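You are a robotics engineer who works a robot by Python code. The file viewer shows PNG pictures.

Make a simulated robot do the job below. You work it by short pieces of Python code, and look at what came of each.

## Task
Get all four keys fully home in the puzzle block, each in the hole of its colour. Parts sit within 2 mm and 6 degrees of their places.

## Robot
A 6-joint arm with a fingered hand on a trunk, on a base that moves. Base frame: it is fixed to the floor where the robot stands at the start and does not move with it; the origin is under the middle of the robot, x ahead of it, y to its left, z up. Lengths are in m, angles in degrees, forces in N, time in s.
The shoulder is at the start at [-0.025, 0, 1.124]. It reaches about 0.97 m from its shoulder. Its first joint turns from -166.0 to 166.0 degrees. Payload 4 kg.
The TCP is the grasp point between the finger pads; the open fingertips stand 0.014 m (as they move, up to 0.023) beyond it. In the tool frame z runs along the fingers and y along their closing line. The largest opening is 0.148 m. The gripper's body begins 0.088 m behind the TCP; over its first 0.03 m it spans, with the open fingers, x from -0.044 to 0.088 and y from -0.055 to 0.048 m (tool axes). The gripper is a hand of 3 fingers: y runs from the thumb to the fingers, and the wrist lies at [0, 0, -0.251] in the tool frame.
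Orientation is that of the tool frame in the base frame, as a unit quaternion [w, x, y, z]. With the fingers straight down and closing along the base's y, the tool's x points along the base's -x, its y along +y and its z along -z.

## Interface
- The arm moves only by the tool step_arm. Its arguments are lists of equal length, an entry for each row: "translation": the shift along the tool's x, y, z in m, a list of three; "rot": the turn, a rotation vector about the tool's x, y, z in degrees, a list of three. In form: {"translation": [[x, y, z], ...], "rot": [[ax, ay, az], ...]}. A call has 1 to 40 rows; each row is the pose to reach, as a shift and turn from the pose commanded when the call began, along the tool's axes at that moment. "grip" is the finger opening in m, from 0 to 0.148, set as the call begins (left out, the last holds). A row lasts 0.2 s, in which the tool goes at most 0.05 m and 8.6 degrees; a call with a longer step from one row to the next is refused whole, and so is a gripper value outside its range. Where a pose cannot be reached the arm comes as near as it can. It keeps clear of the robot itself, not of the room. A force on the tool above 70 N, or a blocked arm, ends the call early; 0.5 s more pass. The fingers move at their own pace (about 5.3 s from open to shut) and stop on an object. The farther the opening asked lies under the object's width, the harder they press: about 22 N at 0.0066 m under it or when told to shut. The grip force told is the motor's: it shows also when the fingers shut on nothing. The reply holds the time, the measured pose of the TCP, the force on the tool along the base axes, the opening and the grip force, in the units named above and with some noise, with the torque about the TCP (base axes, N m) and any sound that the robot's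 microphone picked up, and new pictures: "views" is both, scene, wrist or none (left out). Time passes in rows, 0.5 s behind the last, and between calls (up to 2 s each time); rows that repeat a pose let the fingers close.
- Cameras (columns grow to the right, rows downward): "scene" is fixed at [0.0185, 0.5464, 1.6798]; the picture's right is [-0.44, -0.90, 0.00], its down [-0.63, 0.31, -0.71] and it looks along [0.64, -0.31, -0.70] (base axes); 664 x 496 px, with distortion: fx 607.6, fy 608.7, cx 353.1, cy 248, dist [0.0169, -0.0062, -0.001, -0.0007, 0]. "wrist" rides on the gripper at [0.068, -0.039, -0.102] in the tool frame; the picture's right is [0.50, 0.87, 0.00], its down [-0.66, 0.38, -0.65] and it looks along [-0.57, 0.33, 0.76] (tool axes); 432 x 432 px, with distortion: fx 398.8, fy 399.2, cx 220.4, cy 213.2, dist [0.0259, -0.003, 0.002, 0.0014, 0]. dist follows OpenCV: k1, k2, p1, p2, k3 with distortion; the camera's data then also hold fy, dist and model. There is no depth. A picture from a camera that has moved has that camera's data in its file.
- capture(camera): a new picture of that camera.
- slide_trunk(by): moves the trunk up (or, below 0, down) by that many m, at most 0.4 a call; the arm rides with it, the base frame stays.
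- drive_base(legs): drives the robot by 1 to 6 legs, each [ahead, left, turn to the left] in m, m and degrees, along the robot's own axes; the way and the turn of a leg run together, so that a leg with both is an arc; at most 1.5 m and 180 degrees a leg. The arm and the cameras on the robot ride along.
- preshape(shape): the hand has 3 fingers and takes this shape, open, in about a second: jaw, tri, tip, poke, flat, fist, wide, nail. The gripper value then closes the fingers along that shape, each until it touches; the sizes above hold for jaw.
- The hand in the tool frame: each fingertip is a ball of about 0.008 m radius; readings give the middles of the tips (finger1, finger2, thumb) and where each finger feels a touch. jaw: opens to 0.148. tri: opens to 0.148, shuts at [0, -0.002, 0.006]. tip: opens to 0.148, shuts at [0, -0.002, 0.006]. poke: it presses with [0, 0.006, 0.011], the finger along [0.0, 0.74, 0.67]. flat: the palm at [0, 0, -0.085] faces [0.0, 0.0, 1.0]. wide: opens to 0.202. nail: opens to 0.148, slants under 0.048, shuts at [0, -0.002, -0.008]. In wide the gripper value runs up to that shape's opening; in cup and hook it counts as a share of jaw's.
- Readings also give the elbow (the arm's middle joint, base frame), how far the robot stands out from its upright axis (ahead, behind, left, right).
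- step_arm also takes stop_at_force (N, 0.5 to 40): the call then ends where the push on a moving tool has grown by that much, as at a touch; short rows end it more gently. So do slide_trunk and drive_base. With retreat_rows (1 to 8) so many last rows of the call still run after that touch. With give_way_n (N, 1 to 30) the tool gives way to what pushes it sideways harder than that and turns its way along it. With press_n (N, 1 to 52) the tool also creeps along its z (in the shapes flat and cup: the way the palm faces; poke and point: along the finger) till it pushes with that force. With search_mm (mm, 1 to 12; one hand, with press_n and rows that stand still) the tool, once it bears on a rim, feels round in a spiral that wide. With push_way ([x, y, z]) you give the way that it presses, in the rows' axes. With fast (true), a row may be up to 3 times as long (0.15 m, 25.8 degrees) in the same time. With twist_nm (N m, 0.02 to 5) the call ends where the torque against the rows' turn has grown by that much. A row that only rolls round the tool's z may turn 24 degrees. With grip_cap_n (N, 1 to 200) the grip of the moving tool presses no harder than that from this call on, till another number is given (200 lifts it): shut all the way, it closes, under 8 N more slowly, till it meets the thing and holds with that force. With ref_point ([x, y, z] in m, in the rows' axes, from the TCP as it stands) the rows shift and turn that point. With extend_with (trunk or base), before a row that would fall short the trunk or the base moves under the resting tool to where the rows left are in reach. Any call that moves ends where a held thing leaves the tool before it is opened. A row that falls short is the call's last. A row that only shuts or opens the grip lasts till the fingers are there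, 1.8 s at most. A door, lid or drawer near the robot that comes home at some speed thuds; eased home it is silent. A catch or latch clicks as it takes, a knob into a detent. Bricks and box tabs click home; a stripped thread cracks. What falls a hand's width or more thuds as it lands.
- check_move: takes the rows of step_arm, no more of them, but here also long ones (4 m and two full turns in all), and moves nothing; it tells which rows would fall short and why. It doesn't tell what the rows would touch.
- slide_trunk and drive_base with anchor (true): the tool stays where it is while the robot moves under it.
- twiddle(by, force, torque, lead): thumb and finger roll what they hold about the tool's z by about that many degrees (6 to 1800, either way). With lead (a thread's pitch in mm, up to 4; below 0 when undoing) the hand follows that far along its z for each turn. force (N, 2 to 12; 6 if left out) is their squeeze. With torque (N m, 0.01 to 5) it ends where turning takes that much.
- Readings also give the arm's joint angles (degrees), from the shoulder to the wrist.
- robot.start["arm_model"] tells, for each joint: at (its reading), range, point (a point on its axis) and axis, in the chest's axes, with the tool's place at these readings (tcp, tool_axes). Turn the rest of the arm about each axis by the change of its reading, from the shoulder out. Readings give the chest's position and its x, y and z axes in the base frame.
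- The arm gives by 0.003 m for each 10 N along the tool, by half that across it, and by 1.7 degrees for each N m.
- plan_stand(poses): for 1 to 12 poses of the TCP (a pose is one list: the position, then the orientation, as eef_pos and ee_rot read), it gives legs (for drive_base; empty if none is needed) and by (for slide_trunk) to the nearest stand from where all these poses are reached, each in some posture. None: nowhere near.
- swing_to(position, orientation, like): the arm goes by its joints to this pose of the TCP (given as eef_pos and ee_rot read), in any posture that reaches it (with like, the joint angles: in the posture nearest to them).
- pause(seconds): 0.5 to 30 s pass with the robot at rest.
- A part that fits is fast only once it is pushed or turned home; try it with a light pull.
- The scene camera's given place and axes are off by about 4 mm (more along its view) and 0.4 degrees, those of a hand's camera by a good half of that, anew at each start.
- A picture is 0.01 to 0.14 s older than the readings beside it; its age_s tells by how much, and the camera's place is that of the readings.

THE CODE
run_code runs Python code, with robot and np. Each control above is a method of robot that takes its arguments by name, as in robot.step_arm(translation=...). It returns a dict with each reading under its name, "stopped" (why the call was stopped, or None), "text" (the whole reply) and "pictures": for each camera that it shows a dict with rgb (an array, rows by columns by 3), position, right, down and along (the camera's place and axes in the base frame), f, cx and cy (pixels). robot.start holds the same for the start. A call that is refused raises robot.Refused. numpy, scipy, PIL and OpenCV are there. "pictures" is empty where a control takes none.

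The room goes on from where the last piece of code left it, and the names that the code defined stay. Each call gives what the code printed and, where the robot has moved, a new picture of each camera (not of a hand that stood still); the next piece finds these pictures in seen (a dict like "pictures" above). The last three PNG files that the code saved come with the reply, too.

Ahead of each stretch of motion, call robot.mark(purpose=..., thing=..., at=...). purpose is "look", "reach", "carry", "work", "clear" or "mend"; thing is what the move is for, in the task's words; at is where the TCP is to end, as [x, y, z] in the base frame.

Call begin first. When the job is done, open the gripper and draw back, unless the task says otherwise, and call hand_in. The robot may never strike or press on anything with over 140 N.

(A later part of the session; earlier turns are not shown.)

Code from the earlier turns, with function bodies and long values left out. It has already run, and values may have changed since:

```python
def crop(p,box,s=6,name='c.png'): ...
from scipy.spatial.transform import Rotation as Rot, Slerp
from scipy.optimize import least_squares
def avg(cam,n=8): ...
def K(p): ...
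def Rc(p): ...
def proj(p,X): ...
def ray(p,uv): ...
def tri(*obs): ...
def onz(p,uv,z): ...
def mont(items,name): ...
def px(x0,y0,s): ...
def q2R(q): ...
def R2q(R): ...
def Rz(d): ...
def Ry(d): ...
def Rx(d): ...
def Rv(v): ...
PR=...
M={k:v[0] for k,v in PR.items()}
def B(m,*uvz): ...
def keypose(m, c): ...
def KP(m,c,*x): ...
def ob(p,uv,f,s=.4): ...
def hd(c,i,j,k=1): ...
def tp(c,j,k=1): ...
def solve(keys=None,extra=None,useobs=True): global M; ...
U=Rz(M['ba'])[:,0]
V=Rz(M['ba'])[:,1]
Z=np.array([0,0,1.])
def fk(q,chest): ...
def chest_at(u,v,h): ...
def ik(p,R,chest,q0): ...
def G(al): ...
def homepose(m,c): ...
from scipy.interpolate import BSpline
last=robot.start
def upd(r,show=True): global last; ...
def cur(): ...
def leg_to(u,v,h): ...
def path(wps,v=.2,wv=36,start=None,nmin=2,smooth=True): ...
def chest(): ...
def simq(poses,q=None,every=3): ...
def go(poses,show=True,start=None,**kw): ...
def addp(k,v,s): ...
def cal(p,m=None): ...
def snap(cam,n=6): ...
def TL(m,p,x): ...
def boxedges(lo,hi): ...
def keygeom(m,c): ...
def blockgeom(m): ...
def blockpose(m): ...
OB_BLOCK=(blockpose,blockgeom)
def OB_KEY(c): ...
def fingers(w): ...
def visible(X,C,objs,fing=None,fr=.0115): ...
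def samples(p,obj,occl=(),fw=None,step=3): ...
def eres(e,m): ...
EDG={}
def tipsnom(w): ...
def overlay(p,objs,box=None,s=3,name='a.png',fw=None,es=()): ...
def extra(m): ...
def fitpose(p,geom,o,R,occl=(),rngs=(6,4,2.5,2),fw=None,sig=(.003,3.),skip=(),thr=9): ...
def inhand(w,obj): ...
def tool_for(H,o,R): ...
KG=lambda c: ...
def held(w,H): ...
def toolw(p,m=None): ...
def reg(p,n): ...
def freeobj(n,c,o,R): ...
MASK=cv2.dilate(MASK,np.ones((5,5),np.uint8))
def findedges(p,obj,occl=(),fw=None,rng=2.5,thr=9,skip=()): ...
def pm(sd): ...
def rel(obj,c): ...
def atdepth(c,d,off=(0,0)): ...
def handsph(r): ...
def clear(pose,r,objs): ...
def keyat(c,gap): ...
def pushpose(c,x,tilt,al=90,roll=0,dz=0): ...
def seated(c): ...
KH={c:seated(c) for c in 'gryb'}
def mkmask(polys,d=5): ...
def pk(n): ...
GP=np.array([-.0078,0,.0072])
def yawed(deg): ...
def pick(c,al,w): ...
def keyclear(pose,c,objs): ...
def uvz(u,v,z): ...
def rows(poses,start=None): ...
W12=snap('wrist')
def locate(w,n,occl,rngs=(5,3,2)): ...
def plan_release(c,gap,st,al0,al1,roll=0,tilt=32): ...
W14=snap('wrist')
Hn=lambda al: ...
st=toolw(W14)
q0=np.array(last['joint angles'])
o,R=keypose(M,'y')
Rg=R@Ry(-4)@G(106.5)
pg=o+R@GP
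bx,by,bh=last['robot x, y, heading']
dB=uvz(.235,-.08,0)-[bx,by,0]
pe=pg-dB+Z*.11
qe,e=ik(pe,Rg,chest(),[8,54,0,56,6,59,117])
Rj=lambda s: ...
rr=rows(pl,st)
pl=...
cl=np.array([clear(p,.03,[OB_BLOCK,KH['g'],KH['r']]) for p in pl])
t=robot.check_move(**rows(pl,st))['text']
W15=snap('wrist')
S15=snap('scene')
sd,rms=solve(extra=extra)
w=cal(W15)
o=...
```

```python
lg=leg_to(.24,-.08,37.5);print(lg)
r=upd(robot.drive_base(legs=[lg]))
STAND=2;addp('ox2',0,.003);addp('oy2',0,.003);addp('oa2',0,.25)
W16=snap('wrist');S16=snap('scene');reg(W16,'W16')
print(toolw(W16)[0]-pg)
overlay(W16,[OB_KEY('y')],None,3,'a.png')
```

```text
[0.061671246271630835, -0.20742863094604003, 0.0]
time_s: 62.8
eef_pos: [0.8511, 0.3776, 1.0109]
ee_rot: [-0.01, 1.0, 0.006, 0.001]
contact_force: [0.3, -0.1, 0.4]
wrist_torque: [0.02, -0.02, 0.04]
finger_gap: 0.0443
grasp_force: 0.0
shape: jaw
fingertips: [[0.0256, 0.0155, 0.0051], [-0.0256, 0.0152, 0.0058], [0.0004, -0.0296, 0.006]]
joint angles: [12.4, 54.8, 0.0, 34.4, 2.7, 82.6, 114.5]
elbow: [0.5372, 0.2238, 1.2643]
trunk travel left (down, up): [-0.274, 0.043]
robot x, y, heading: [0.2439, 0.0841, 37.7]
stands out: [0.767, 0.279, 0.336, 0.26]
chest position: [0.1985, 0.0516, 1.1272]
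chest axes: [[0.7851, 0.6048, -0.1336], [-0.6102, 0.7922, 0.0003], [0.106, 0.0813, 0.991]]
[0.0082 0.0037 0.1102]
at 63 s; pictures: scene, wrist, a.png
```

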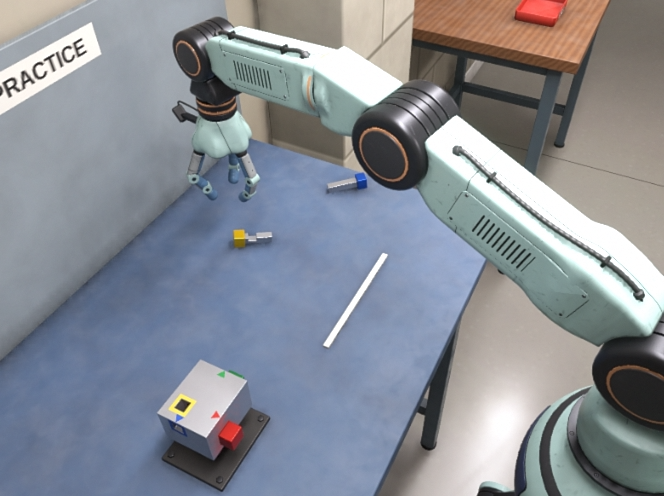

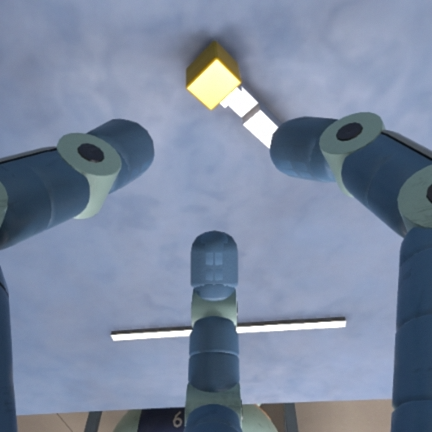

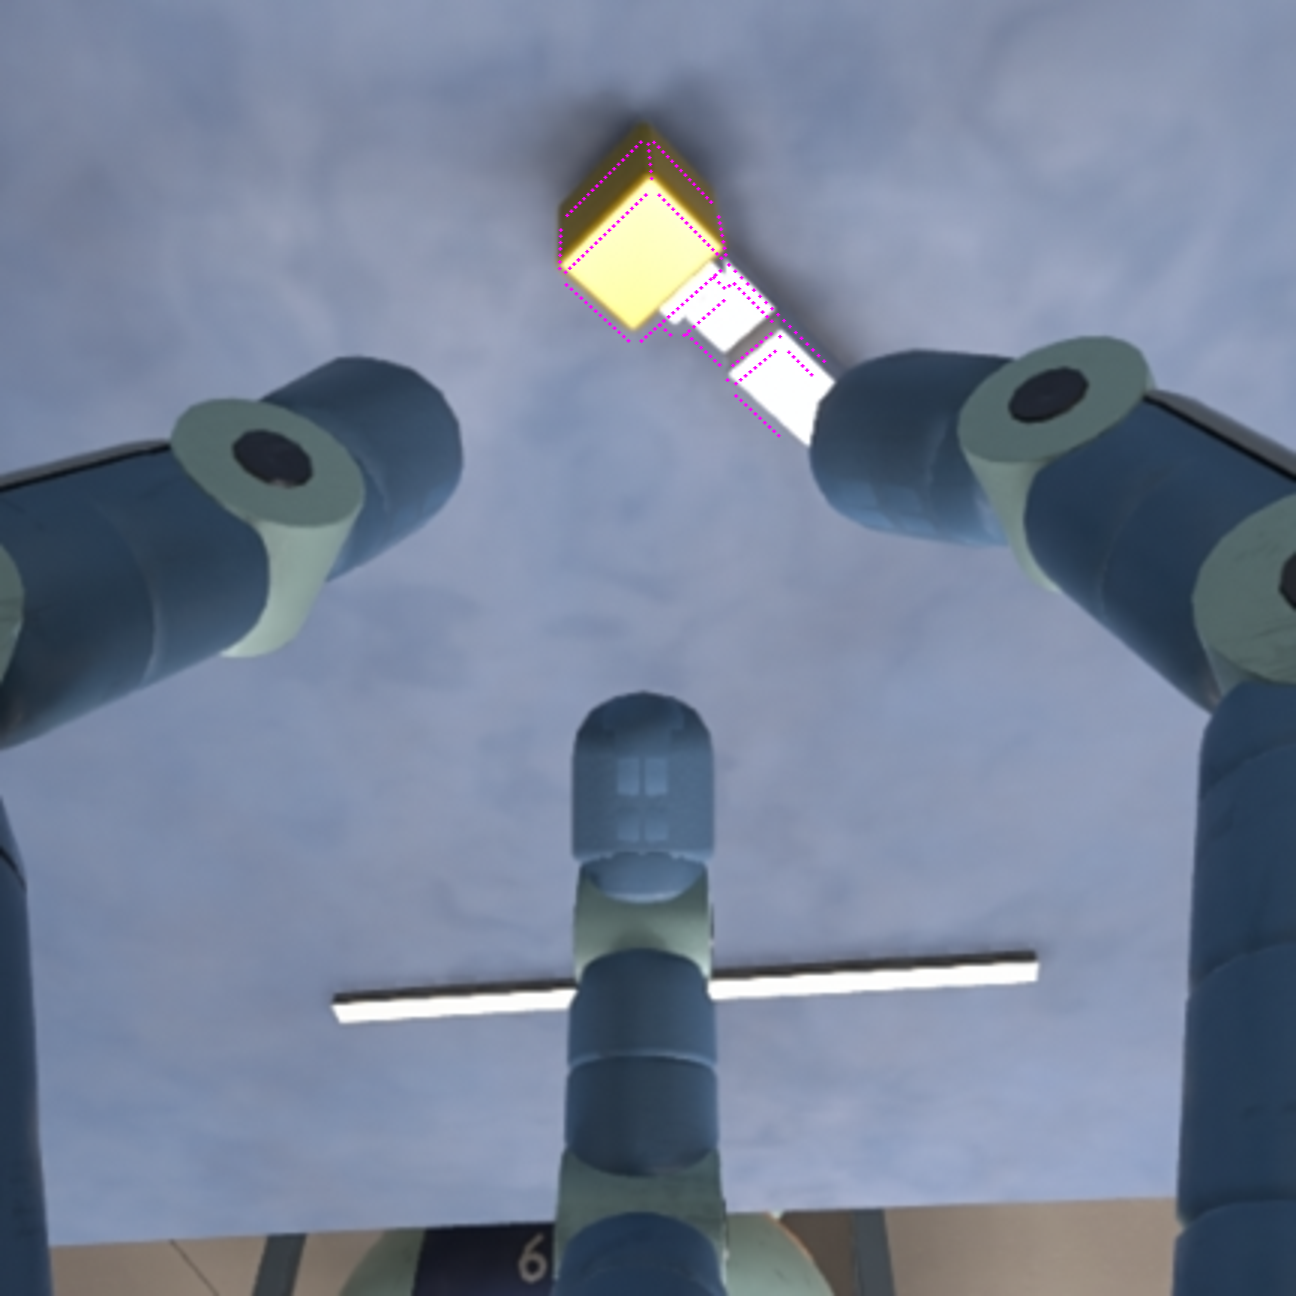

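```python
PR['yP']=(5.8,.15)
for rg in (7,5,3,2):
    e=findedges(W16,OB_KEY('y'),rng=rg,thr=8,skip=range(12,60) if rg>6 else ());solve(['ox2','oy2','oa2','yA','yP']+pk('W16'),lambda m:eres(e,m)/.7,False)
EDG['W16y']=findedges(W16,OB_KEY('y'),rng=2,thr=8);sd,rms=solve(extra=extra)
print({k:round(float(M[k]),4) for k in ['ox2','oy2','oa2','yX','yY','yA','yP','tz','Ny']+pk('W16')},eres(EDG['W16y'],M).std())
overlay(W16,[OB_KEY('y')],(170,30,300,160),8,'a.png')
o,R=keypose(M,'y');Rg=R@Ry(-6)@G(106.5);pg=o+R@[-.0078,0,.0012]-Rg[:,2]*.006
print((pg+tipsnom(W16)@Rg.T)[:,2]-M['tz'],(pg+tipsnom(W12)@Rg.T-o)@R)
st=toolw(W16);pl=path([(pg+[0,0,.05],Rg),(pg,Rg)],v=.1,start=st);simq(pl);print(robot.check_move(**rows(pl,st))['text'])
H=(Rg.T@(o-pg),Rg.T@R)
print([(d,clear(atdepth('y',d),.018,[OB_BLOCK,KH['r']]),clear(atdepth('y',d),.035,[OB_BLOCK,KH['r']])) for d in (.008,.012,.016)])
```

```text
{'ox2': -0.0018, 'oy2': -0.0011, 'oa2': -0.0155, 'yX': 0.8397, 'yY': 0.368, 'yA': -105.5386, 'yP': 5.8016, 'tz': 0.8789, 'Ny': 0.0139, 'W16_t0': -0.0001, 'W16_t1': -0.0, 'W16_t2': 0.0005, 'W16_r0': -0.0085, 'W16_r1': -0.0032, 'W16_r2': 0.002} 0.2822153449243589
[0.0141 0.0141 0.014 ] [[-0.0037  0.0174  0.0018]
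 [ 0.0051 -0.0123  0.0028]
 [-0.0249 -0.0051 -0.0004]]
0 [0.847 0.377 1.002] [ 12.  54.   0.  38.   3.  81. 115.] 0.0
3 [0.843 0.376 0.953] [ 12.  55.   0.  44.   2.  74. 115.] 0.0
6 [0.842 0.375 0.905] [ 11.  58.   0.  46.   1.  69. 115.] 0.0
7 [0.842 0.375 0.899] [ 11.  58.   0.  46.   1.  68. 115.] 0.0
every row is in reach
fingertips at the last pose, as now bent (base frame): [[0.871, 0.362, 0.894], [0.819, 0.361, 0.894], [0.844, 0.406, 0.893]]
[(0.008, array([  9. ,  40.4, 115.1]), array([  7.6,  39.3, 109.8])), (0.012, array([  5.7,  37.1, 111.1]), array([  4.5,  36.4, 105.8])), (0.016, array([  2.8,  34. , 107.1]), array([  1.9,  33.7, 101.8]))]
at 63 s; pictures: scene, wrist, a.png
```

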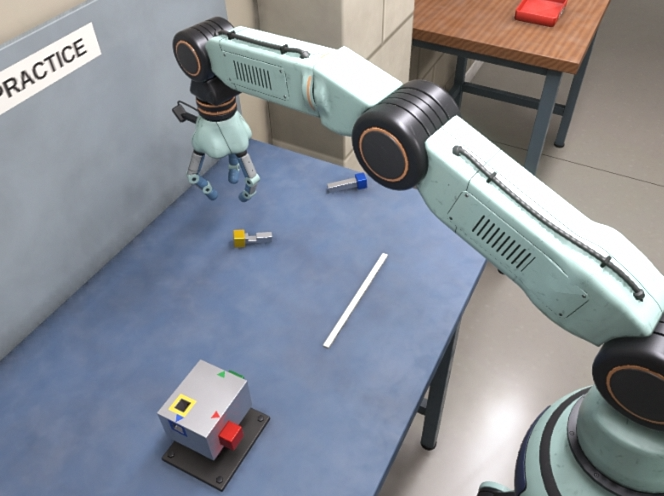

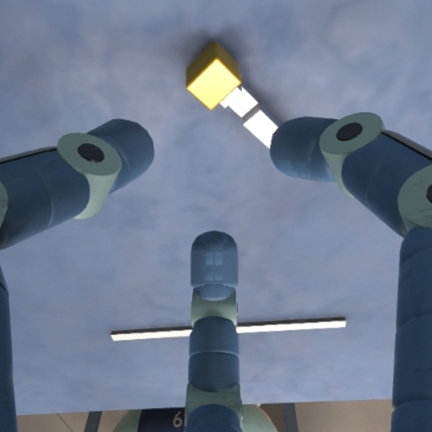

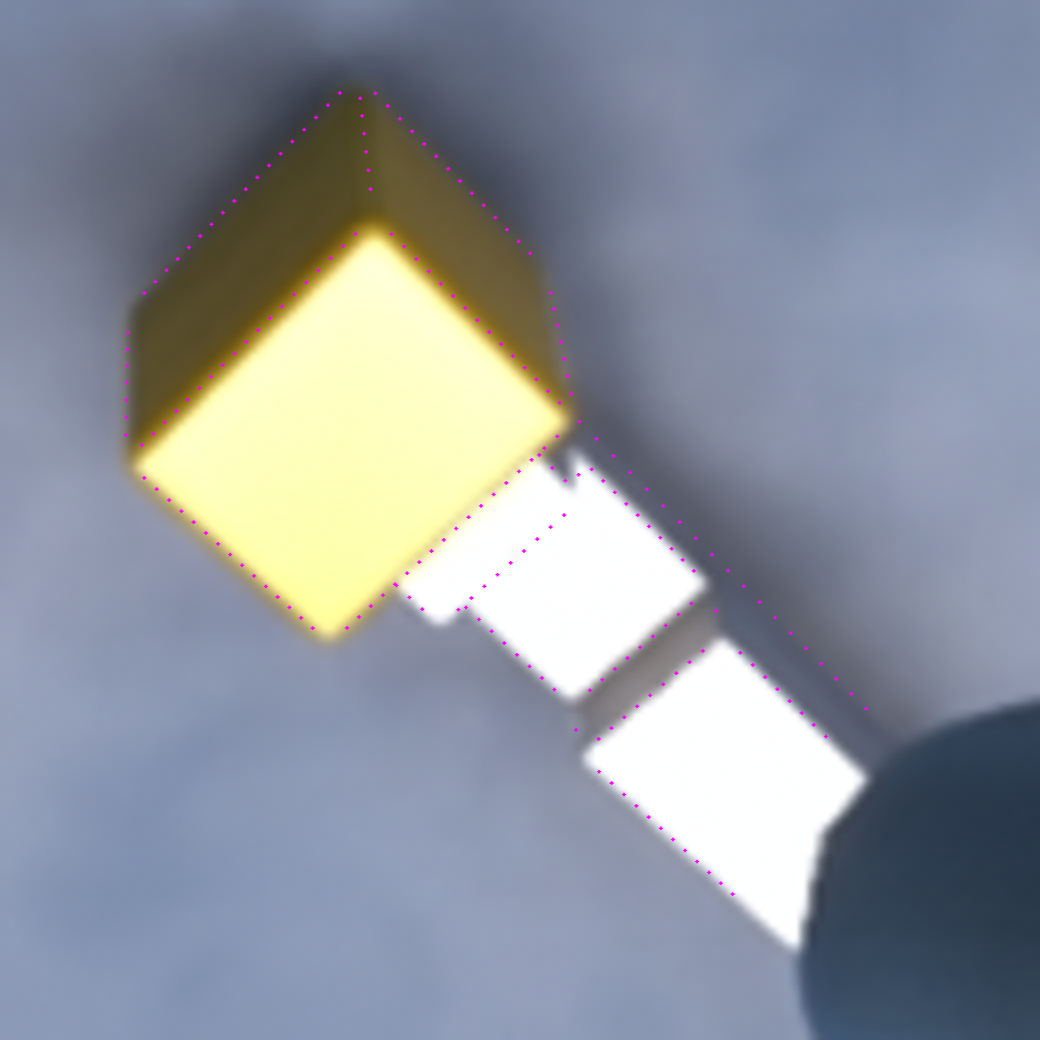

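```python
def pick(c,pg,Rg,w,above=.018,v=.06):
    o,R=keypose(M,c);st=toolw(w);want=R.T@(pg-o)
    pl=path([(pg+[0,0,above],Rg),(pg,Rg)],v=v,start=st)
    r=go(pl,start=st,show=False);print(r['stopped'],r['contact_force'],r.get('touch'))
    w2=snap('wrist',2);kob,e=fitpose(w2,KG(c),o,R);ok,Rk=kob[0](M);t,Rt=toolw(w2);err=Rk.T@(t-ok)-want;print('err',err)
    assert np.abs(err).max()<.004 and r['stopped'] is None
    d=-Rk@err if np.abs(err).max()>.0012 else np.zeros(3)
    r=go([(t+d,Rt)]*(6 if d.any() else 1),start=(t,Rt),grip=0.)
    w3=snap('wrist');w3['mask']=MASK;kob,e=fitpose(w3,KG(c),o,R);overlay(w3,[kob],None,3,'a.png')
    return w3,inhand(w3,kob)
pg=pg-Z*.001
W17,H=pick('y',pg,Rg,W16,.05,.1);print(H)
```

```text
None [-0.7, -0.5, -0.3] None
 fit n 204 rms 0.41 shift [0.0004 0.0005 0.0001] rot [-0.1547 -0.1141  0.1882]
err [-0.0003 -0.      0.    ]
time_s: 66.4
eef_pos: [0.8446, 0.3762, 0.8977]
ee_rot: [0.0, 1.0, 0.01, -0.001]
contact_force: [-0.3, -0.2, -0.3]
mean force: [0.1, 0.22, 0.13]
wrist_torque: [0.01, -0.01, -0.02]
finger_gap: 0.0224
grasp_force: 15.6
shape: jaw
fingertips: [[0.0161, 0.0091, 0.0055], [-0.0144, 0.0091, 0.0063], [0.0001, -0.0179, 0.0051]]
touch: [[0.0111, 0.0077, 0.0047], [-0.0122, 0.0069, 0.0047], [-0.0007, -0.0134, 0.0058]]
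joint angles: [11.6, 58.7, 0.0, 45.2, 1.6, 68.6, 114.4]
elbow: [0.5416, 0.2344, 1.2393]
joints allow a turn about the tool's z of: [50.0, -280.0]
trunk travel left (down, up): [-0.274, 0.043]
robot x, y, heading: [0.244, 0.084, 37.7]
stands out: [0.763, 0.279, 0.336, 0.26]
chest position: [0.1984, 0.0517, 1.1272]
chest axes: [[0.7851, 0.6047, -0.1336], [-0.6102, 0.7922, 0.0], [0.1059, 0.0815, 0.991]]
 fit n 145 rms 0.48 shift [0.0005 0.001  0.0012] rot [ 0.3297 -1.3966  0.8757]
(array([-0.0016,  0.008 ,  0.006 ]), array([[-0.2699,  0.9625, -0.0293],
       [ 0.9599,  0.2713,  0.0713],
       [ 0.0765, -0.0089, -0.997 ]]))
at 66 s; pictures: scene, wrist, a.png
```

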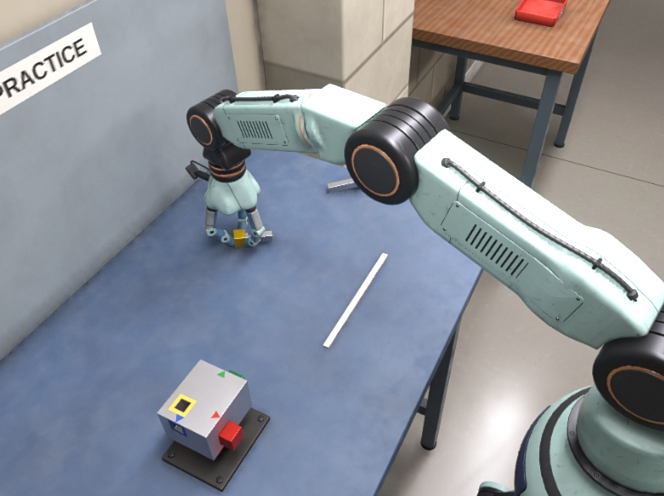

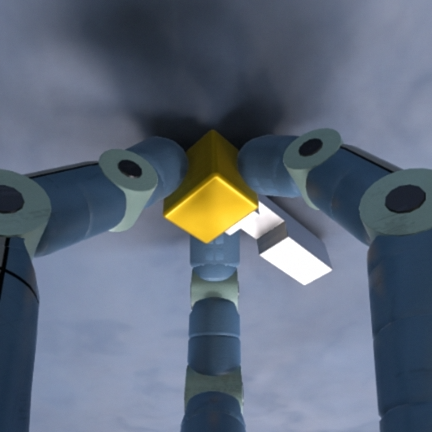

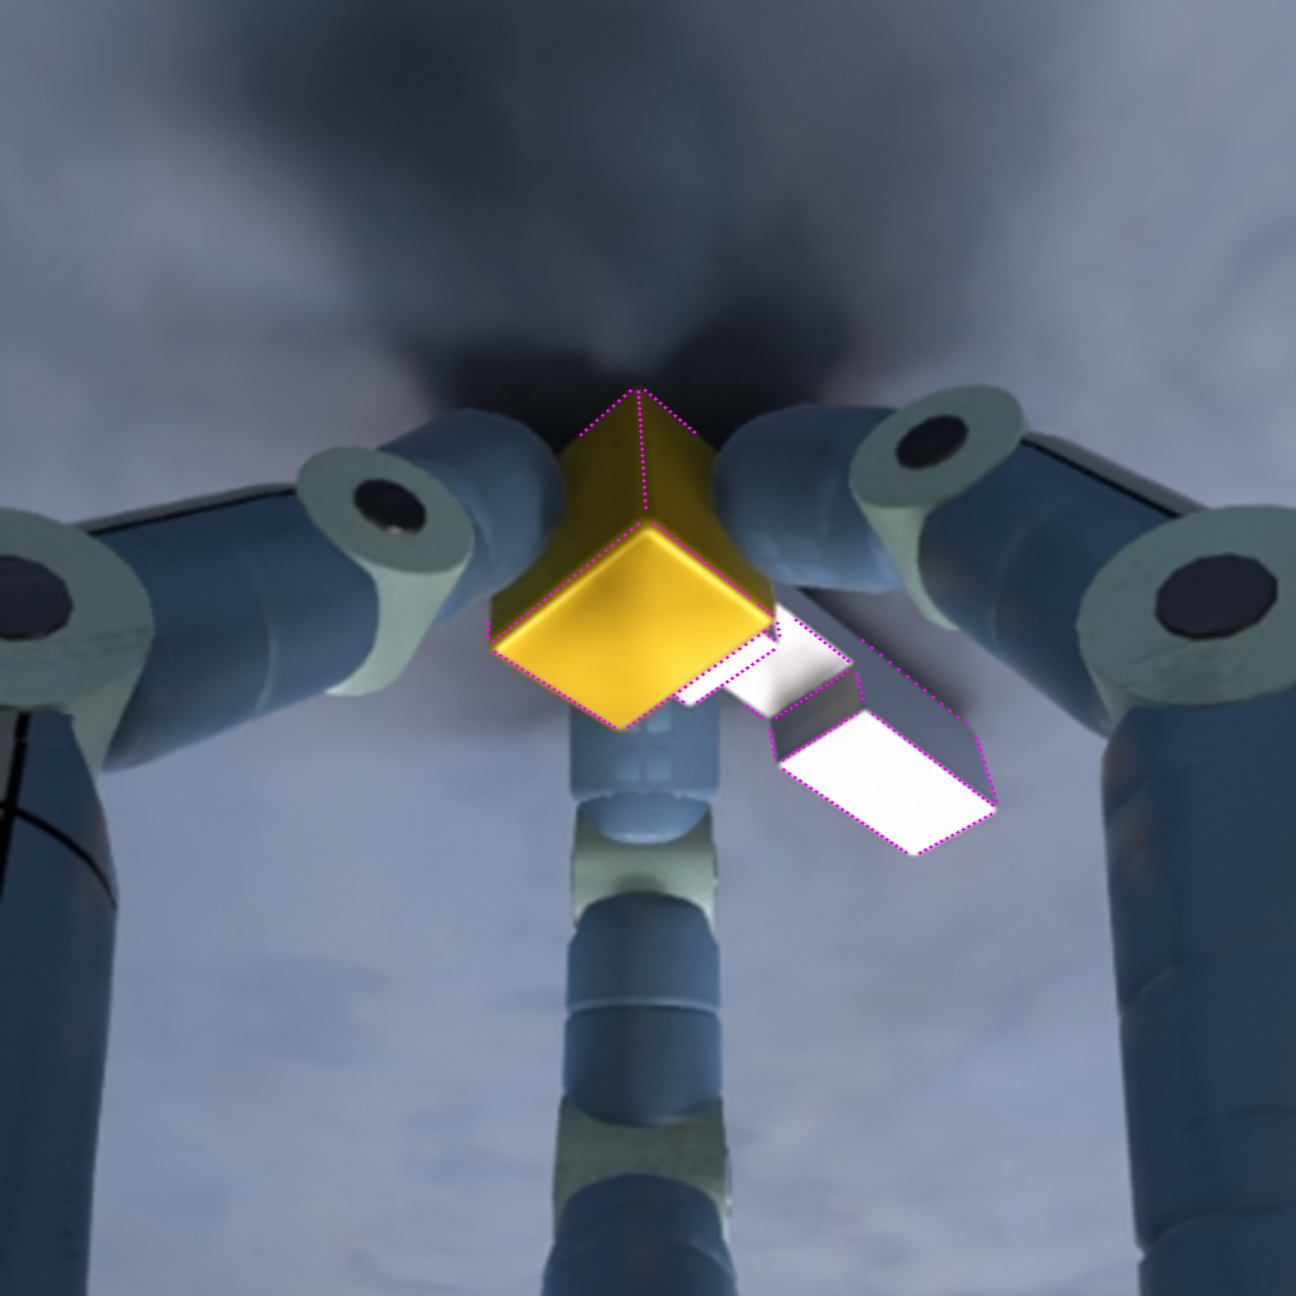

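```python
st=toolw(W17);oh,Rh=homepose(M,'y');pe,Re=atdepth('y',-.02)
sl=Slerp([0,1],Rot.from_matrix([st[1],Re]));Rs=lambda s:sl(s).as_matrix()
pl=path([(st[0]+Z*.07,st[1]),(uvz(.82,-.03,1.06),Rs(.3)),(pe+Z*.045-V*.02,Rs(.8)),(pe,Re)],v=.16,wv=30,start=st)
print(len(pl));simq(pl,every=1)
print(np.array([np.r_[clear(p,.018,[OB_BLOCK,KH['r']]),keyclear(p,'y',[OB_BLOCK,KH['g']])] for p in pl]).min(0));print(robot.check_move(**rows(pl,st))['text'])
```

```text
21
0 [0.841 0.376 0.912] [ 12.  57.   0.  47.   2.  69. 115.] 0.0
1 [0.834 0.38  0.939] [ 11.  53.   0.  50.   2.  69. 115.] 0.0
2 [0.819 0.389 0.964] [ 10.  47.   0.  57.   3.  65. 116.] 0.0
3 [0.799 0.401 0.984] [  9.  42.   0.  64.   5.  61. 118.] 0.0
4 [0.776 0.414 1.001] [  8.  36.   0.  72.   6.  55. 119.] 0.0
5 [0.752 0.428 1.015] [  6.  31.   0.  80.   8.  50. 121.] 0.0
6 [0.728 0.442 1.027] [  4.  27.   0.  87.   9.  43. 123.] 0.0
7 [0.703 0.456 1.039] [  1.  22.   0.  93.  11.  37. 125.] 0.0
8 [0.677 0.469 1.05 ] [ -1.  18.   0. 100.  12.  30. 128.] 0.0
9 [0.651 0.481 1.061] [ -4.  13.   0. 107.  12.  22. 132.] 0.0
10 [0.625 0.492 1.07 ] [ -8.  10.   0. 113.  10.  13. 138.] 0.0
11 [0.601 0.502 1.079] [-12.   7.   0. 119. -13.   4. 165.] 0.0
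12 [0.579 0.51  1.086] [-16.   5.   0. 124.  50.  -7. 107.] 0.0
13 [0.558 0.517 1.091] [-20.   4.   0. 129.  38. -16. 123.] 0.0
14 [0.538 0.525 1.094] [-25.   4.   0. 133.  36. -26. 129.] 0.0
15 [0.521 0.532 1.095] [-29.   6.   0. 135.  37. -37. 134.] 0.0
16 [0.506 0.538 1.093] [-33.   9.   0. 137.  38. -48. 138.] 0.0
17 [0.494 0.545 1.088] [-37.  14.   0. 138.  39. -59. 143.] 0.0
18 [0.485 0.55  1.08 ] [-40.  19.   0. 138.  40. -69. 148.] 0.0
19 [0.48  0.555 1.072] [-41.  24.   0. 137.  41. -77. 151.] 0.0
20 [0.478 0.557 1.066] [-42.  27.   0. 136.  42. -81. 153.] 0.0
[34.8 65.  18.2 10.  48.3 13. ]
would fall short: row 13, 14, 15, 16, 17, 18, 19, 20, 21 (row 13: joint 6 at its end (1 is at the shoulder); short by 0.018 m and 4.0 degrees; another posture of the arm reaches the last pose; with extend_with the robot looks for a place from which the rows are in reach)
fingertips at the last pose, as now bent (base frame): [[0.495, 0.547, 1.061], [0.477, 0.571, 1.052], [0.482, 0.566, 1.082]]
at 66 s; pictures: scene, wrist
```

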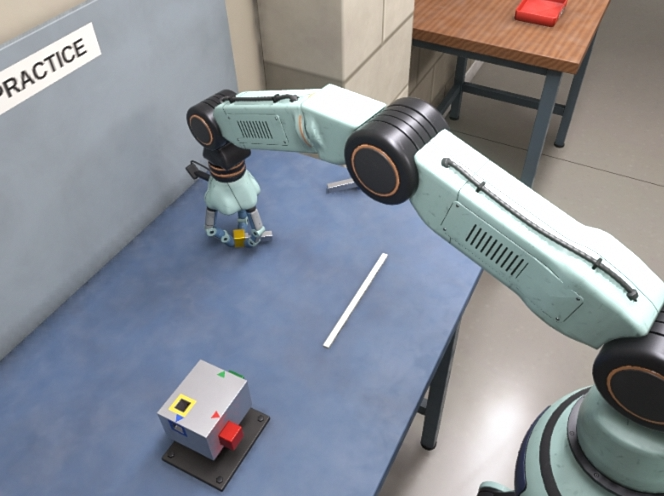

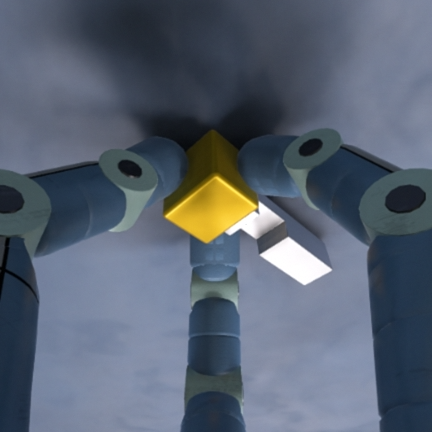

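```python
q0=np.array(last['joint angles'])
def trace(poses,q):
    out=[]
    for p,R in poses:
        q,e=ik(p,R,chest(),q);out.append(np.r_[q,e])
    return np.array(out)
for a1,a2 in [(20,20),(25,30),(30,30)]:
    pl=path([(st[0]+Z*.07,st[1]),(uvz(.80,-.02,1.06),Rv(-U*a1)@Rs(.3)),(pe+Z*.045-V*.02,Rv(-Z*a2*.7-U*a2*.4)@Rs(.75)),(pe,Re)],v=.16,wv=32,start=st)
    Q=trace(pl,q0);print(a1,a2,len(pl),Q[:,5].min(),np.abs(np.diff(Q,axis=0)).max(0).round(0),Q[-1].round(0))
    print(np.array([np.r_[clear(p,.018,[OB_BLOCK,KH['r']]),keyclear(p,'y',[OB_BLOCK,KH['g']])] for p in pl]).min(0));print(robot.check_move(**rows(pl,st))['text'][:200])
```

```text
20 20 22 27.69560898235675 [ 4.  6.  0.  8. 15.  8. 21.  0.] [ -42.   27.    0.  136. -138.   81.  333.    0.]
[34.8 65.  18.4 10.  48.3 13.2]
would fall short: row 11, 12, 13, 14, 15, 16, 17, 18, 19, 20, 21, 22 (row 11: joint 6 at its end (1 is at the shoulder); short by 0.031 m and 6.0 degrees; another posture of the arm reaches the last p
25 30 23 34.04423073439701 [ 5.  6.  0.  8. 12.  6. 18.  0.] [ -42.   27.    0.  136. -138.   81.  333.    0.]
[34.8 65.  18.2 10.  48.3 13.1]
would fall short: row 10, 11, 12, 13, 14, 15, 16, 17, 18, 19, 20, 21, 22, 23 (row 10: joint 6 at its end (1 is at the shoulder); short by 0.011 m and 2.0 degrees; another posture of the arm reaches th
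30 30 23 37.8204298160825 [ 5.  6.  0.  9. 10.  6. 16.  0.] [ -42.   27.    0.  136. -138.   81.  333.    0.]
[34.8 65.  18.4 10.  48.3 13.3]
would fall short: row 10, 11, 12, 13, 14, 15, 16, 17, 18, 19, 20, 21, 22, 23 (row 10: joint 6 at its end (1 is at the shoulder); short by 0.025 m and 5.0 degrees; another posture of the arm reaches th
at 66 s; pictures: scene, wrist
```

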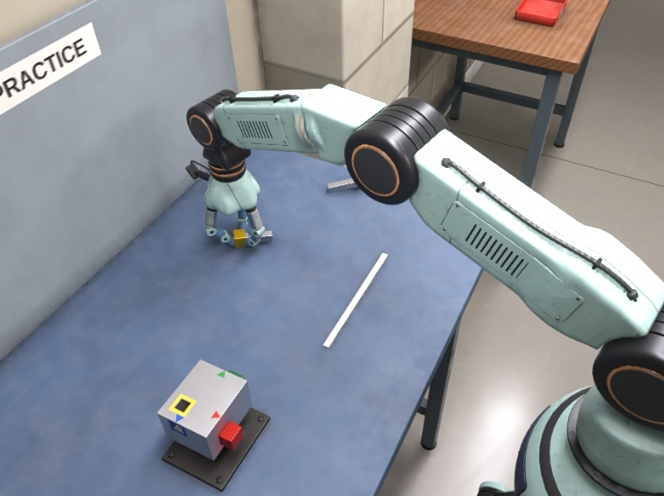

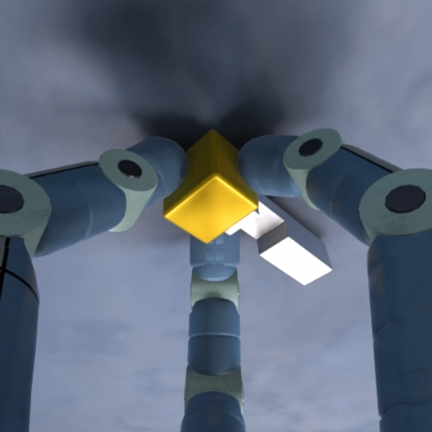

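```python
def jpath(q0,q1,ctrl,sctrl,v=.16,wv=32):
    """position along a spline (readings' frame), wrist joints blended evenly"""
    ch=chest();p0,R0,_=fk(q0,ch);ps=np.array([p0]+ctrl);ss=np.array([0]+sctrl);n=len(ps);kn=np.r_[0,0,np.linspace(0,1,n-1),1,1]
    def ev(ts):
        q=q0.copy();out=[];Q=[]
        for t in ts:
            p=BSpline(kn,ps,2)(t);s=float(BSpline(kn,ss,2)(t));q=q.copy();q[4:]=q0[4:]+(q1[4:]-q0[4:])*s
            def f(x):
                qq=q.copy();qq[[0,1,3]]=x;return fk(qq,ch)[0]-p
            q[[0,1,3]]=least_squares(f,q[[0,1,3]],xtol=1e-10,gtol=1e-12).x;out.append(fk(q,ch)[:2]);Q.append(q)
        return out,np.array(Q)
    t=np.linspace(0,1,60);o,_=ev(t);P=np.array([a for a,b in o]);Q=Rot.from_matrix([b for a,b in o])
    S=np.r_[0,np.cumsum(np.maximum(np.linalg.norm(np.diff(P,axis=0),axis=1)/v,np.degrees((Q[:-1].inv()*Q[1:]).magnitude())/wv))];N=2
    while True:
        prof=np.array([min(1,(i+1)/2.2,(N-i)/2.6) for i in range(N)])
        if prof.sum()*.2>=S[-1]: break
        N+=1
    o,Q=ev(np.interp(np.cumsum(prof)/prof.sum()*S[-1],S,t));return o,Q,(p0,R0)
sf=fk(q0,chest())[:2];print(sf[0]-st[0],np.degrees(Rot.from_matrix(sf[1]@st[1].T).as_rotvec()))
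def tofk(p,R): A=sf[1]@st[1].T;return sf[0]+A@(p-st[0]),A@R
pf,Rf=tofk(pe,Re);q1,e=ik(pf,Rf,chest(),[-42,27,0,136,42,-81,153]);print(q1,e)
pl,Q,sf=jpath(q0,q1,[sf[0]+Z*.07,uvz(.82,-.03,1.06),pf+Z*.045-V*.02,pf],[0,.35,.82,1])
print(len(pl));print(Q.round(0))
print(np.array([np.r_[clear(p,.018,[OB_BLOCK,KH['r']]),keyclear(p,'y',[OB_BLOCK,KH['g']])] for p in pl]).min(0));print(robot.check_move(**rows(pl,sf))['text'])
```

```text
[ 0.0024  0.0002 -0.0001] [-0.0897 -0.1034  0.0759]
[-41.5319  27.1908   0.     136.3093  41.3812 -80.832  153.2296] 3.237412332281228e-10
19
[[ 12.  57.   0.  47.   2.  68. 114.]
 [ 11.  52.   0.  52.   2.  66. 115.]
 [ 10.  46.   0.  60.   3.  62. 116.]
 [  9.  40.   0.  69.   5.  56. 118.]
 [  8.  34.   0.  77.   7.  49. 120.]
 [  6.  29.   0.  85.   9.  42. 121.]
 [  4.  24.   0.  93.  11.  34. 123.]
 [  1.  19.   0. 100.  13.  26. 125.]
 [ -2.  15.   0. 107.  15.  18. 128.]
 [ -5.  12.   0. 114.  18.   8. 130.]
 [ -9.   9.   0. 120.  20.  -1. 132.]
 [-13.   7.   0. 125.  23. -11. 135.]
 [-18.   6.   0. 130.  25. -21. 138.]
 [-23.   6.   0. 134.  28. -32. 140.]
 [-28.   8.   0. 137.  31. -43. 143.]
 [-34.  12.   0. 139.  35. -55. 147.]
 [-38.  18.   0. 139.  38. -68. 150.]
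 [-41.  24.   0. 137.  40. -77. 152.]
 [-42.  27.   0. 136.  41. -81. 153.]]
[33.4 63.5 18.1  9.  47.6 12.8]
every row is in reach
fingertips at the last pose, as now bent (base frame): [[0.495, 0.547, 1.061], [0.477, 0.571, 1.052], [0.482, 0.566, 1.082]]
at 66 s; pictures: scene, wrist
```

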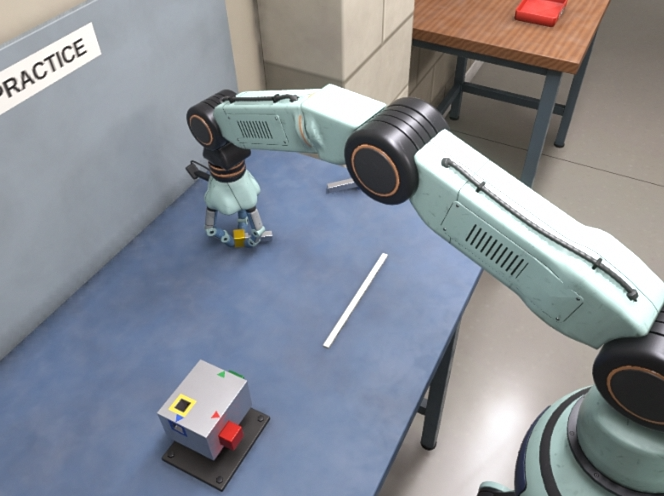

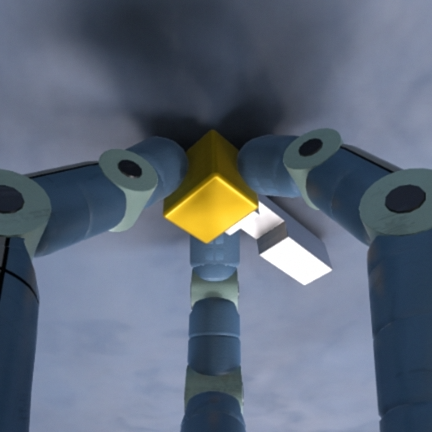

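```python
robot.mark(purpose='carry',thing='yellow key',at=pf.tolist())
r=go(pl,start=sf)
W18=snap('wrist');W18['mask']=MASK;S18=snap('scene');print(toolw(W18)[0]-pe)
kob,e=fitpose(W18,KG('y'),*held(W18,H));rel(kob,'y')
overlay(W18,[kob,OB_BLOCK,KH['r']],None,3,'a.png');overlay(S18,[kob,OB_BLOCK],(120,320,300,480),6,'b.png')
```

```text
time_s: 70.7
eef_pos: [0.4817, 0.5592, 1.0665]
ee_rot: [-0.565, 0.699, -0.223, 0.377]
contact_force: [0.9, 0.6, -0.5]
wrist_torque: [-0.06, -0.01, 0.01]
finger_gap: 0.0229
grasp_force: 15.1
shape: jaw
fingertips: [[0.0151, 0.0085, 0.0038], [-0.0158, 0.0075, 0.0056], [0.0001, -0.0179, 0.0051]]
touch: [[0.01, 0.008, 0.0054], [-0.0131, 0.0053, 0.0063], [-0.0019, -0.0128, 0.0065]]
joint angles: [-41.4, 27.1, 0.0, 136.1, 41.1, -80.5, 152.9]
elbow: [0.2921, 0.2963, 1.4152]
joints allow a turn about the tool's z of: [20.0, -320.0]
trunk travel left (down, up): [-0.274, 0.043]
robot x, y, heading: [0.244, 0.084, 37.7]
stands out: [0.496, 0.279, 0.337, 0.26]
chest position: [0.1984, 0.0518, 1.1272]
chest axes: [[0.7851, 0.6047, -0.1336], [-0.6102, 0.7922, -0.0001], [0.1058, 0.0816, 0.991]]
[-0.0001  0.0007 -0.0002]
 fit n 128 rms 0.64 shift [ 0.0001 -0.0014 -0.0002] rot [ 3.2103 -0.2457 -2.478 ]
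tip in hole frame mm [-19.72  -3.89  -0.32] head [-69.33  -2.03  -0.57] rot [ 3.02 -0.34 -2.14]
at 71 s; pictures: scene, wrist, a.png, b.png
```

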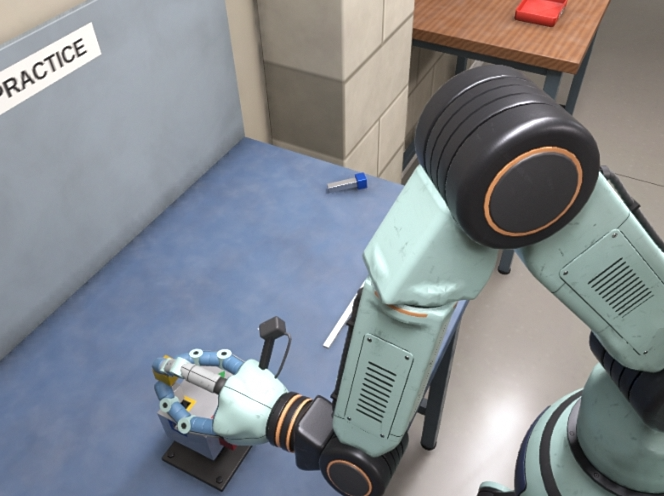

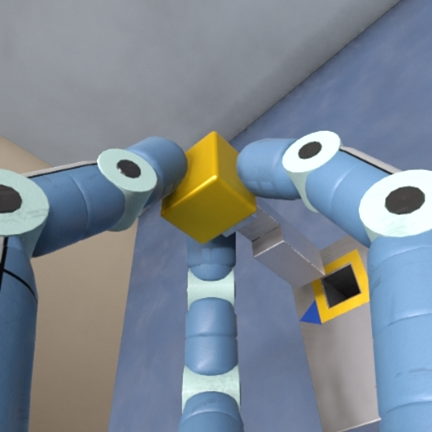

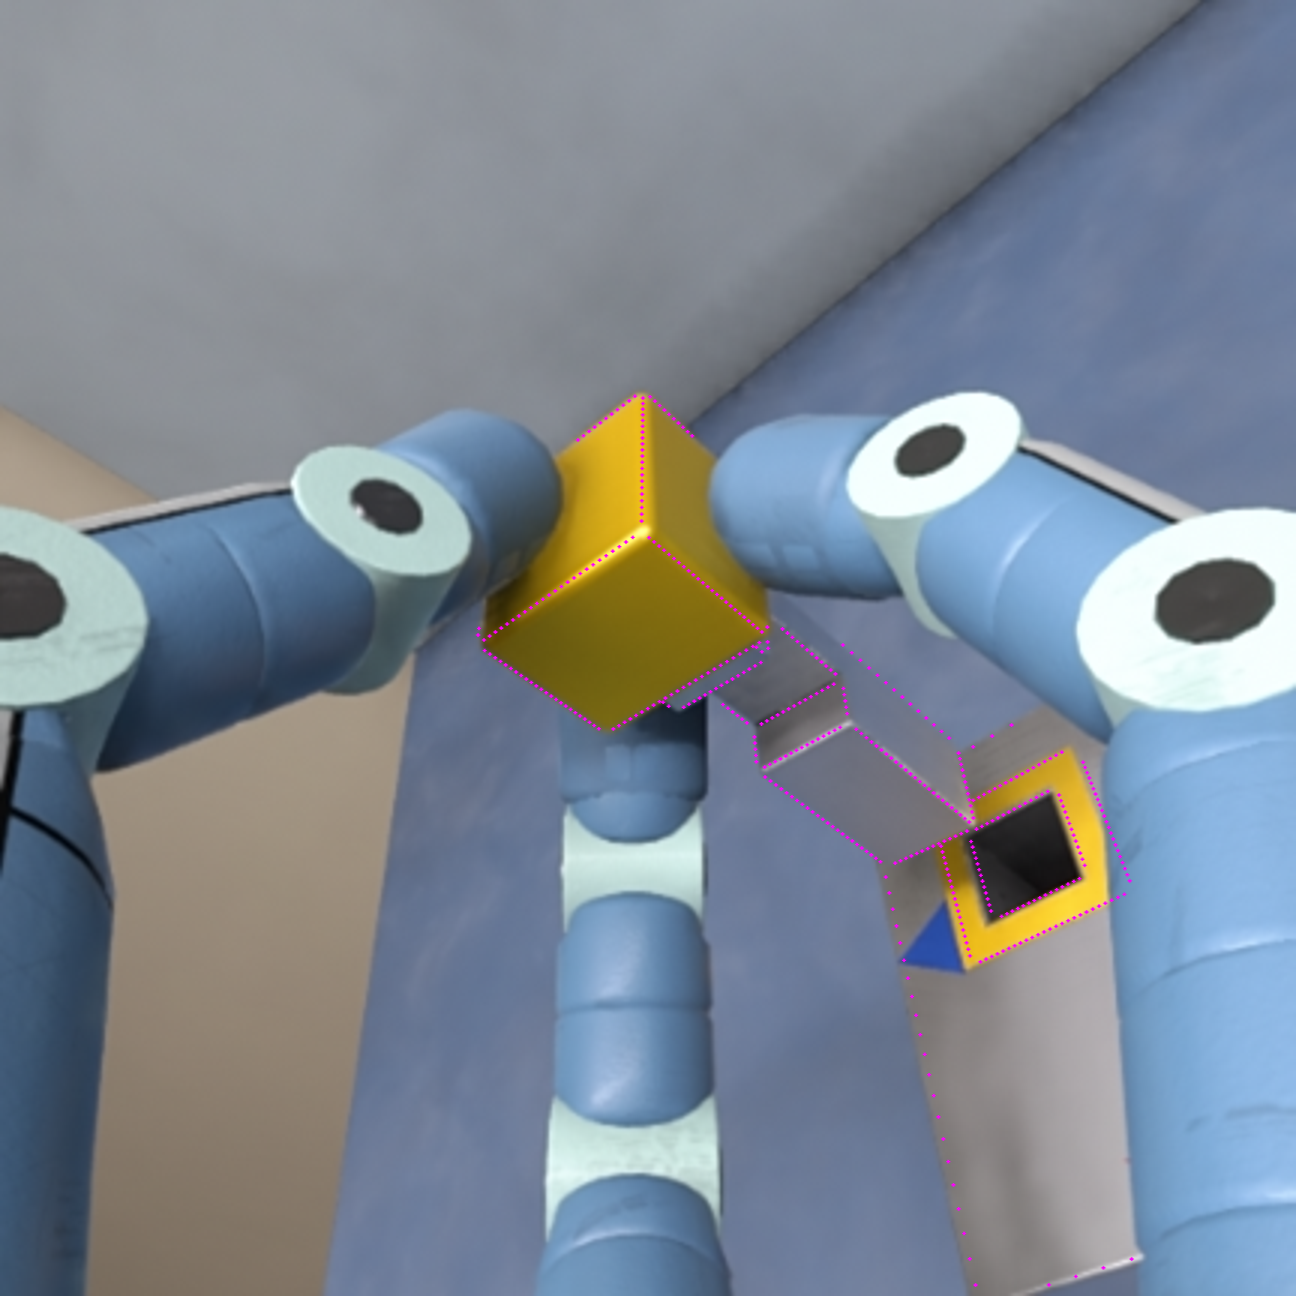

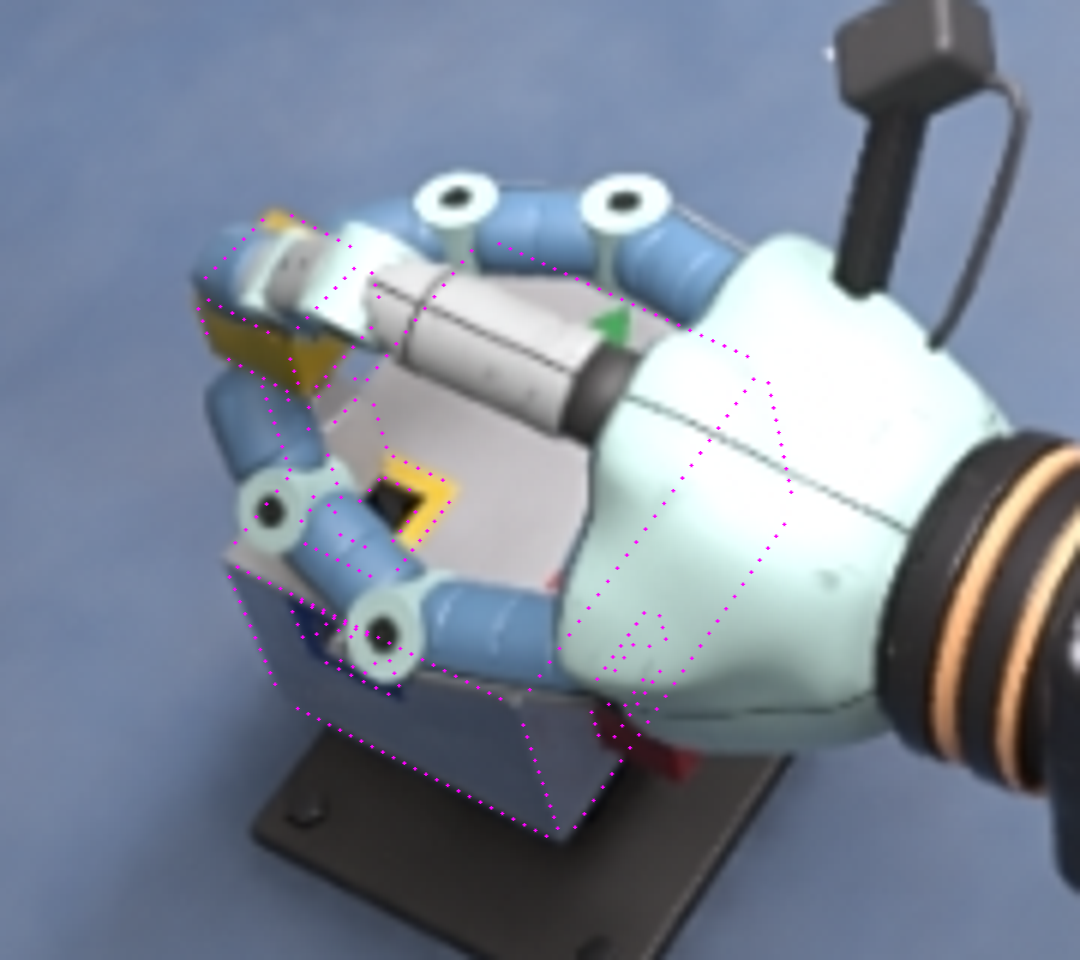

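```python
W18=snap('wrist',16);W18['mask']=MASK
EDG['W18B']=locate(W18,'W18',[kob],(3,2));K18=freeobj('K18','y',*kob[0](M))
for rg in (2.5,2,1.7):
    EDG['W18B']=findedges(W18,OB_BLOCK,[K18],rng=rg,thr=6);EDG['W18k']=findedges(W18,K18,rng=rg,thr=4);EDG['S18k']=findedges(S18,K18,[OB_BLOCK],W18,rng=1.3)
    sd,rms=solve(extra=extra);rel(K18,'y')
print(np.array([M[k] for k in pk('W18')]),np.array([sd[k] for k in pk('K18')]),{k:(len(e['ei']),float(eres(e,M).std().round(2))) for k,e in EDG.items() if '18' in k})
print(inhand(W18,K18))
overlay(W18,[K18,OB_BLOCK],(150,120,380,330),6,'a.png',es=[EDG['W18B'],EDG['W18k']])
q=dict(W18);q['rgb']=np.clip((W18['f32']-70)*2.6,0,255).astype(np.uint8);mont([(q,(210,190,350,310),9)],'b.png')
```

```text
located [ 0.001   0.0001 -0.001  -0.0331 -0.0318  0.0423] 102 0.3761911150093584
tip in hole frame mm [-18.38  -3.61  -1.35] head [-68.36  -1.7   -1.21] rot [ 2.82  0.1  -2.18]
tip in hole frame mm [-17.86  -3.77  -1.75] head [-68.12  -1.59  -1.48] rot [ 2.62  0.25 -2.49]
tip in hole frame mm [-17.69  -3.84  -1.89] head [-68.05  -1.62  -1.58] rot [ 2.57  0.3  -2.53]
[ 0.0005  0.     -0.0011  0.0061 -0.0564  0.0367] [0.0006 0.0015 0.0012 0.3697 0.2777 0.2252] {'W18B': (102, 0.37), 'W18k': (144, 0.57), 'S18k': (9, 0.48)}
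(array([-0.0031,  0.0078,  0.0063]), array([[-0.3179,  0.9449, -0.0781],
       [ 0.9444,  0.3229,  0.0623],
       [ 0.0841, -0.0539, -0.995 ]]))
at 71 s; pictures: a.png, b.png
```

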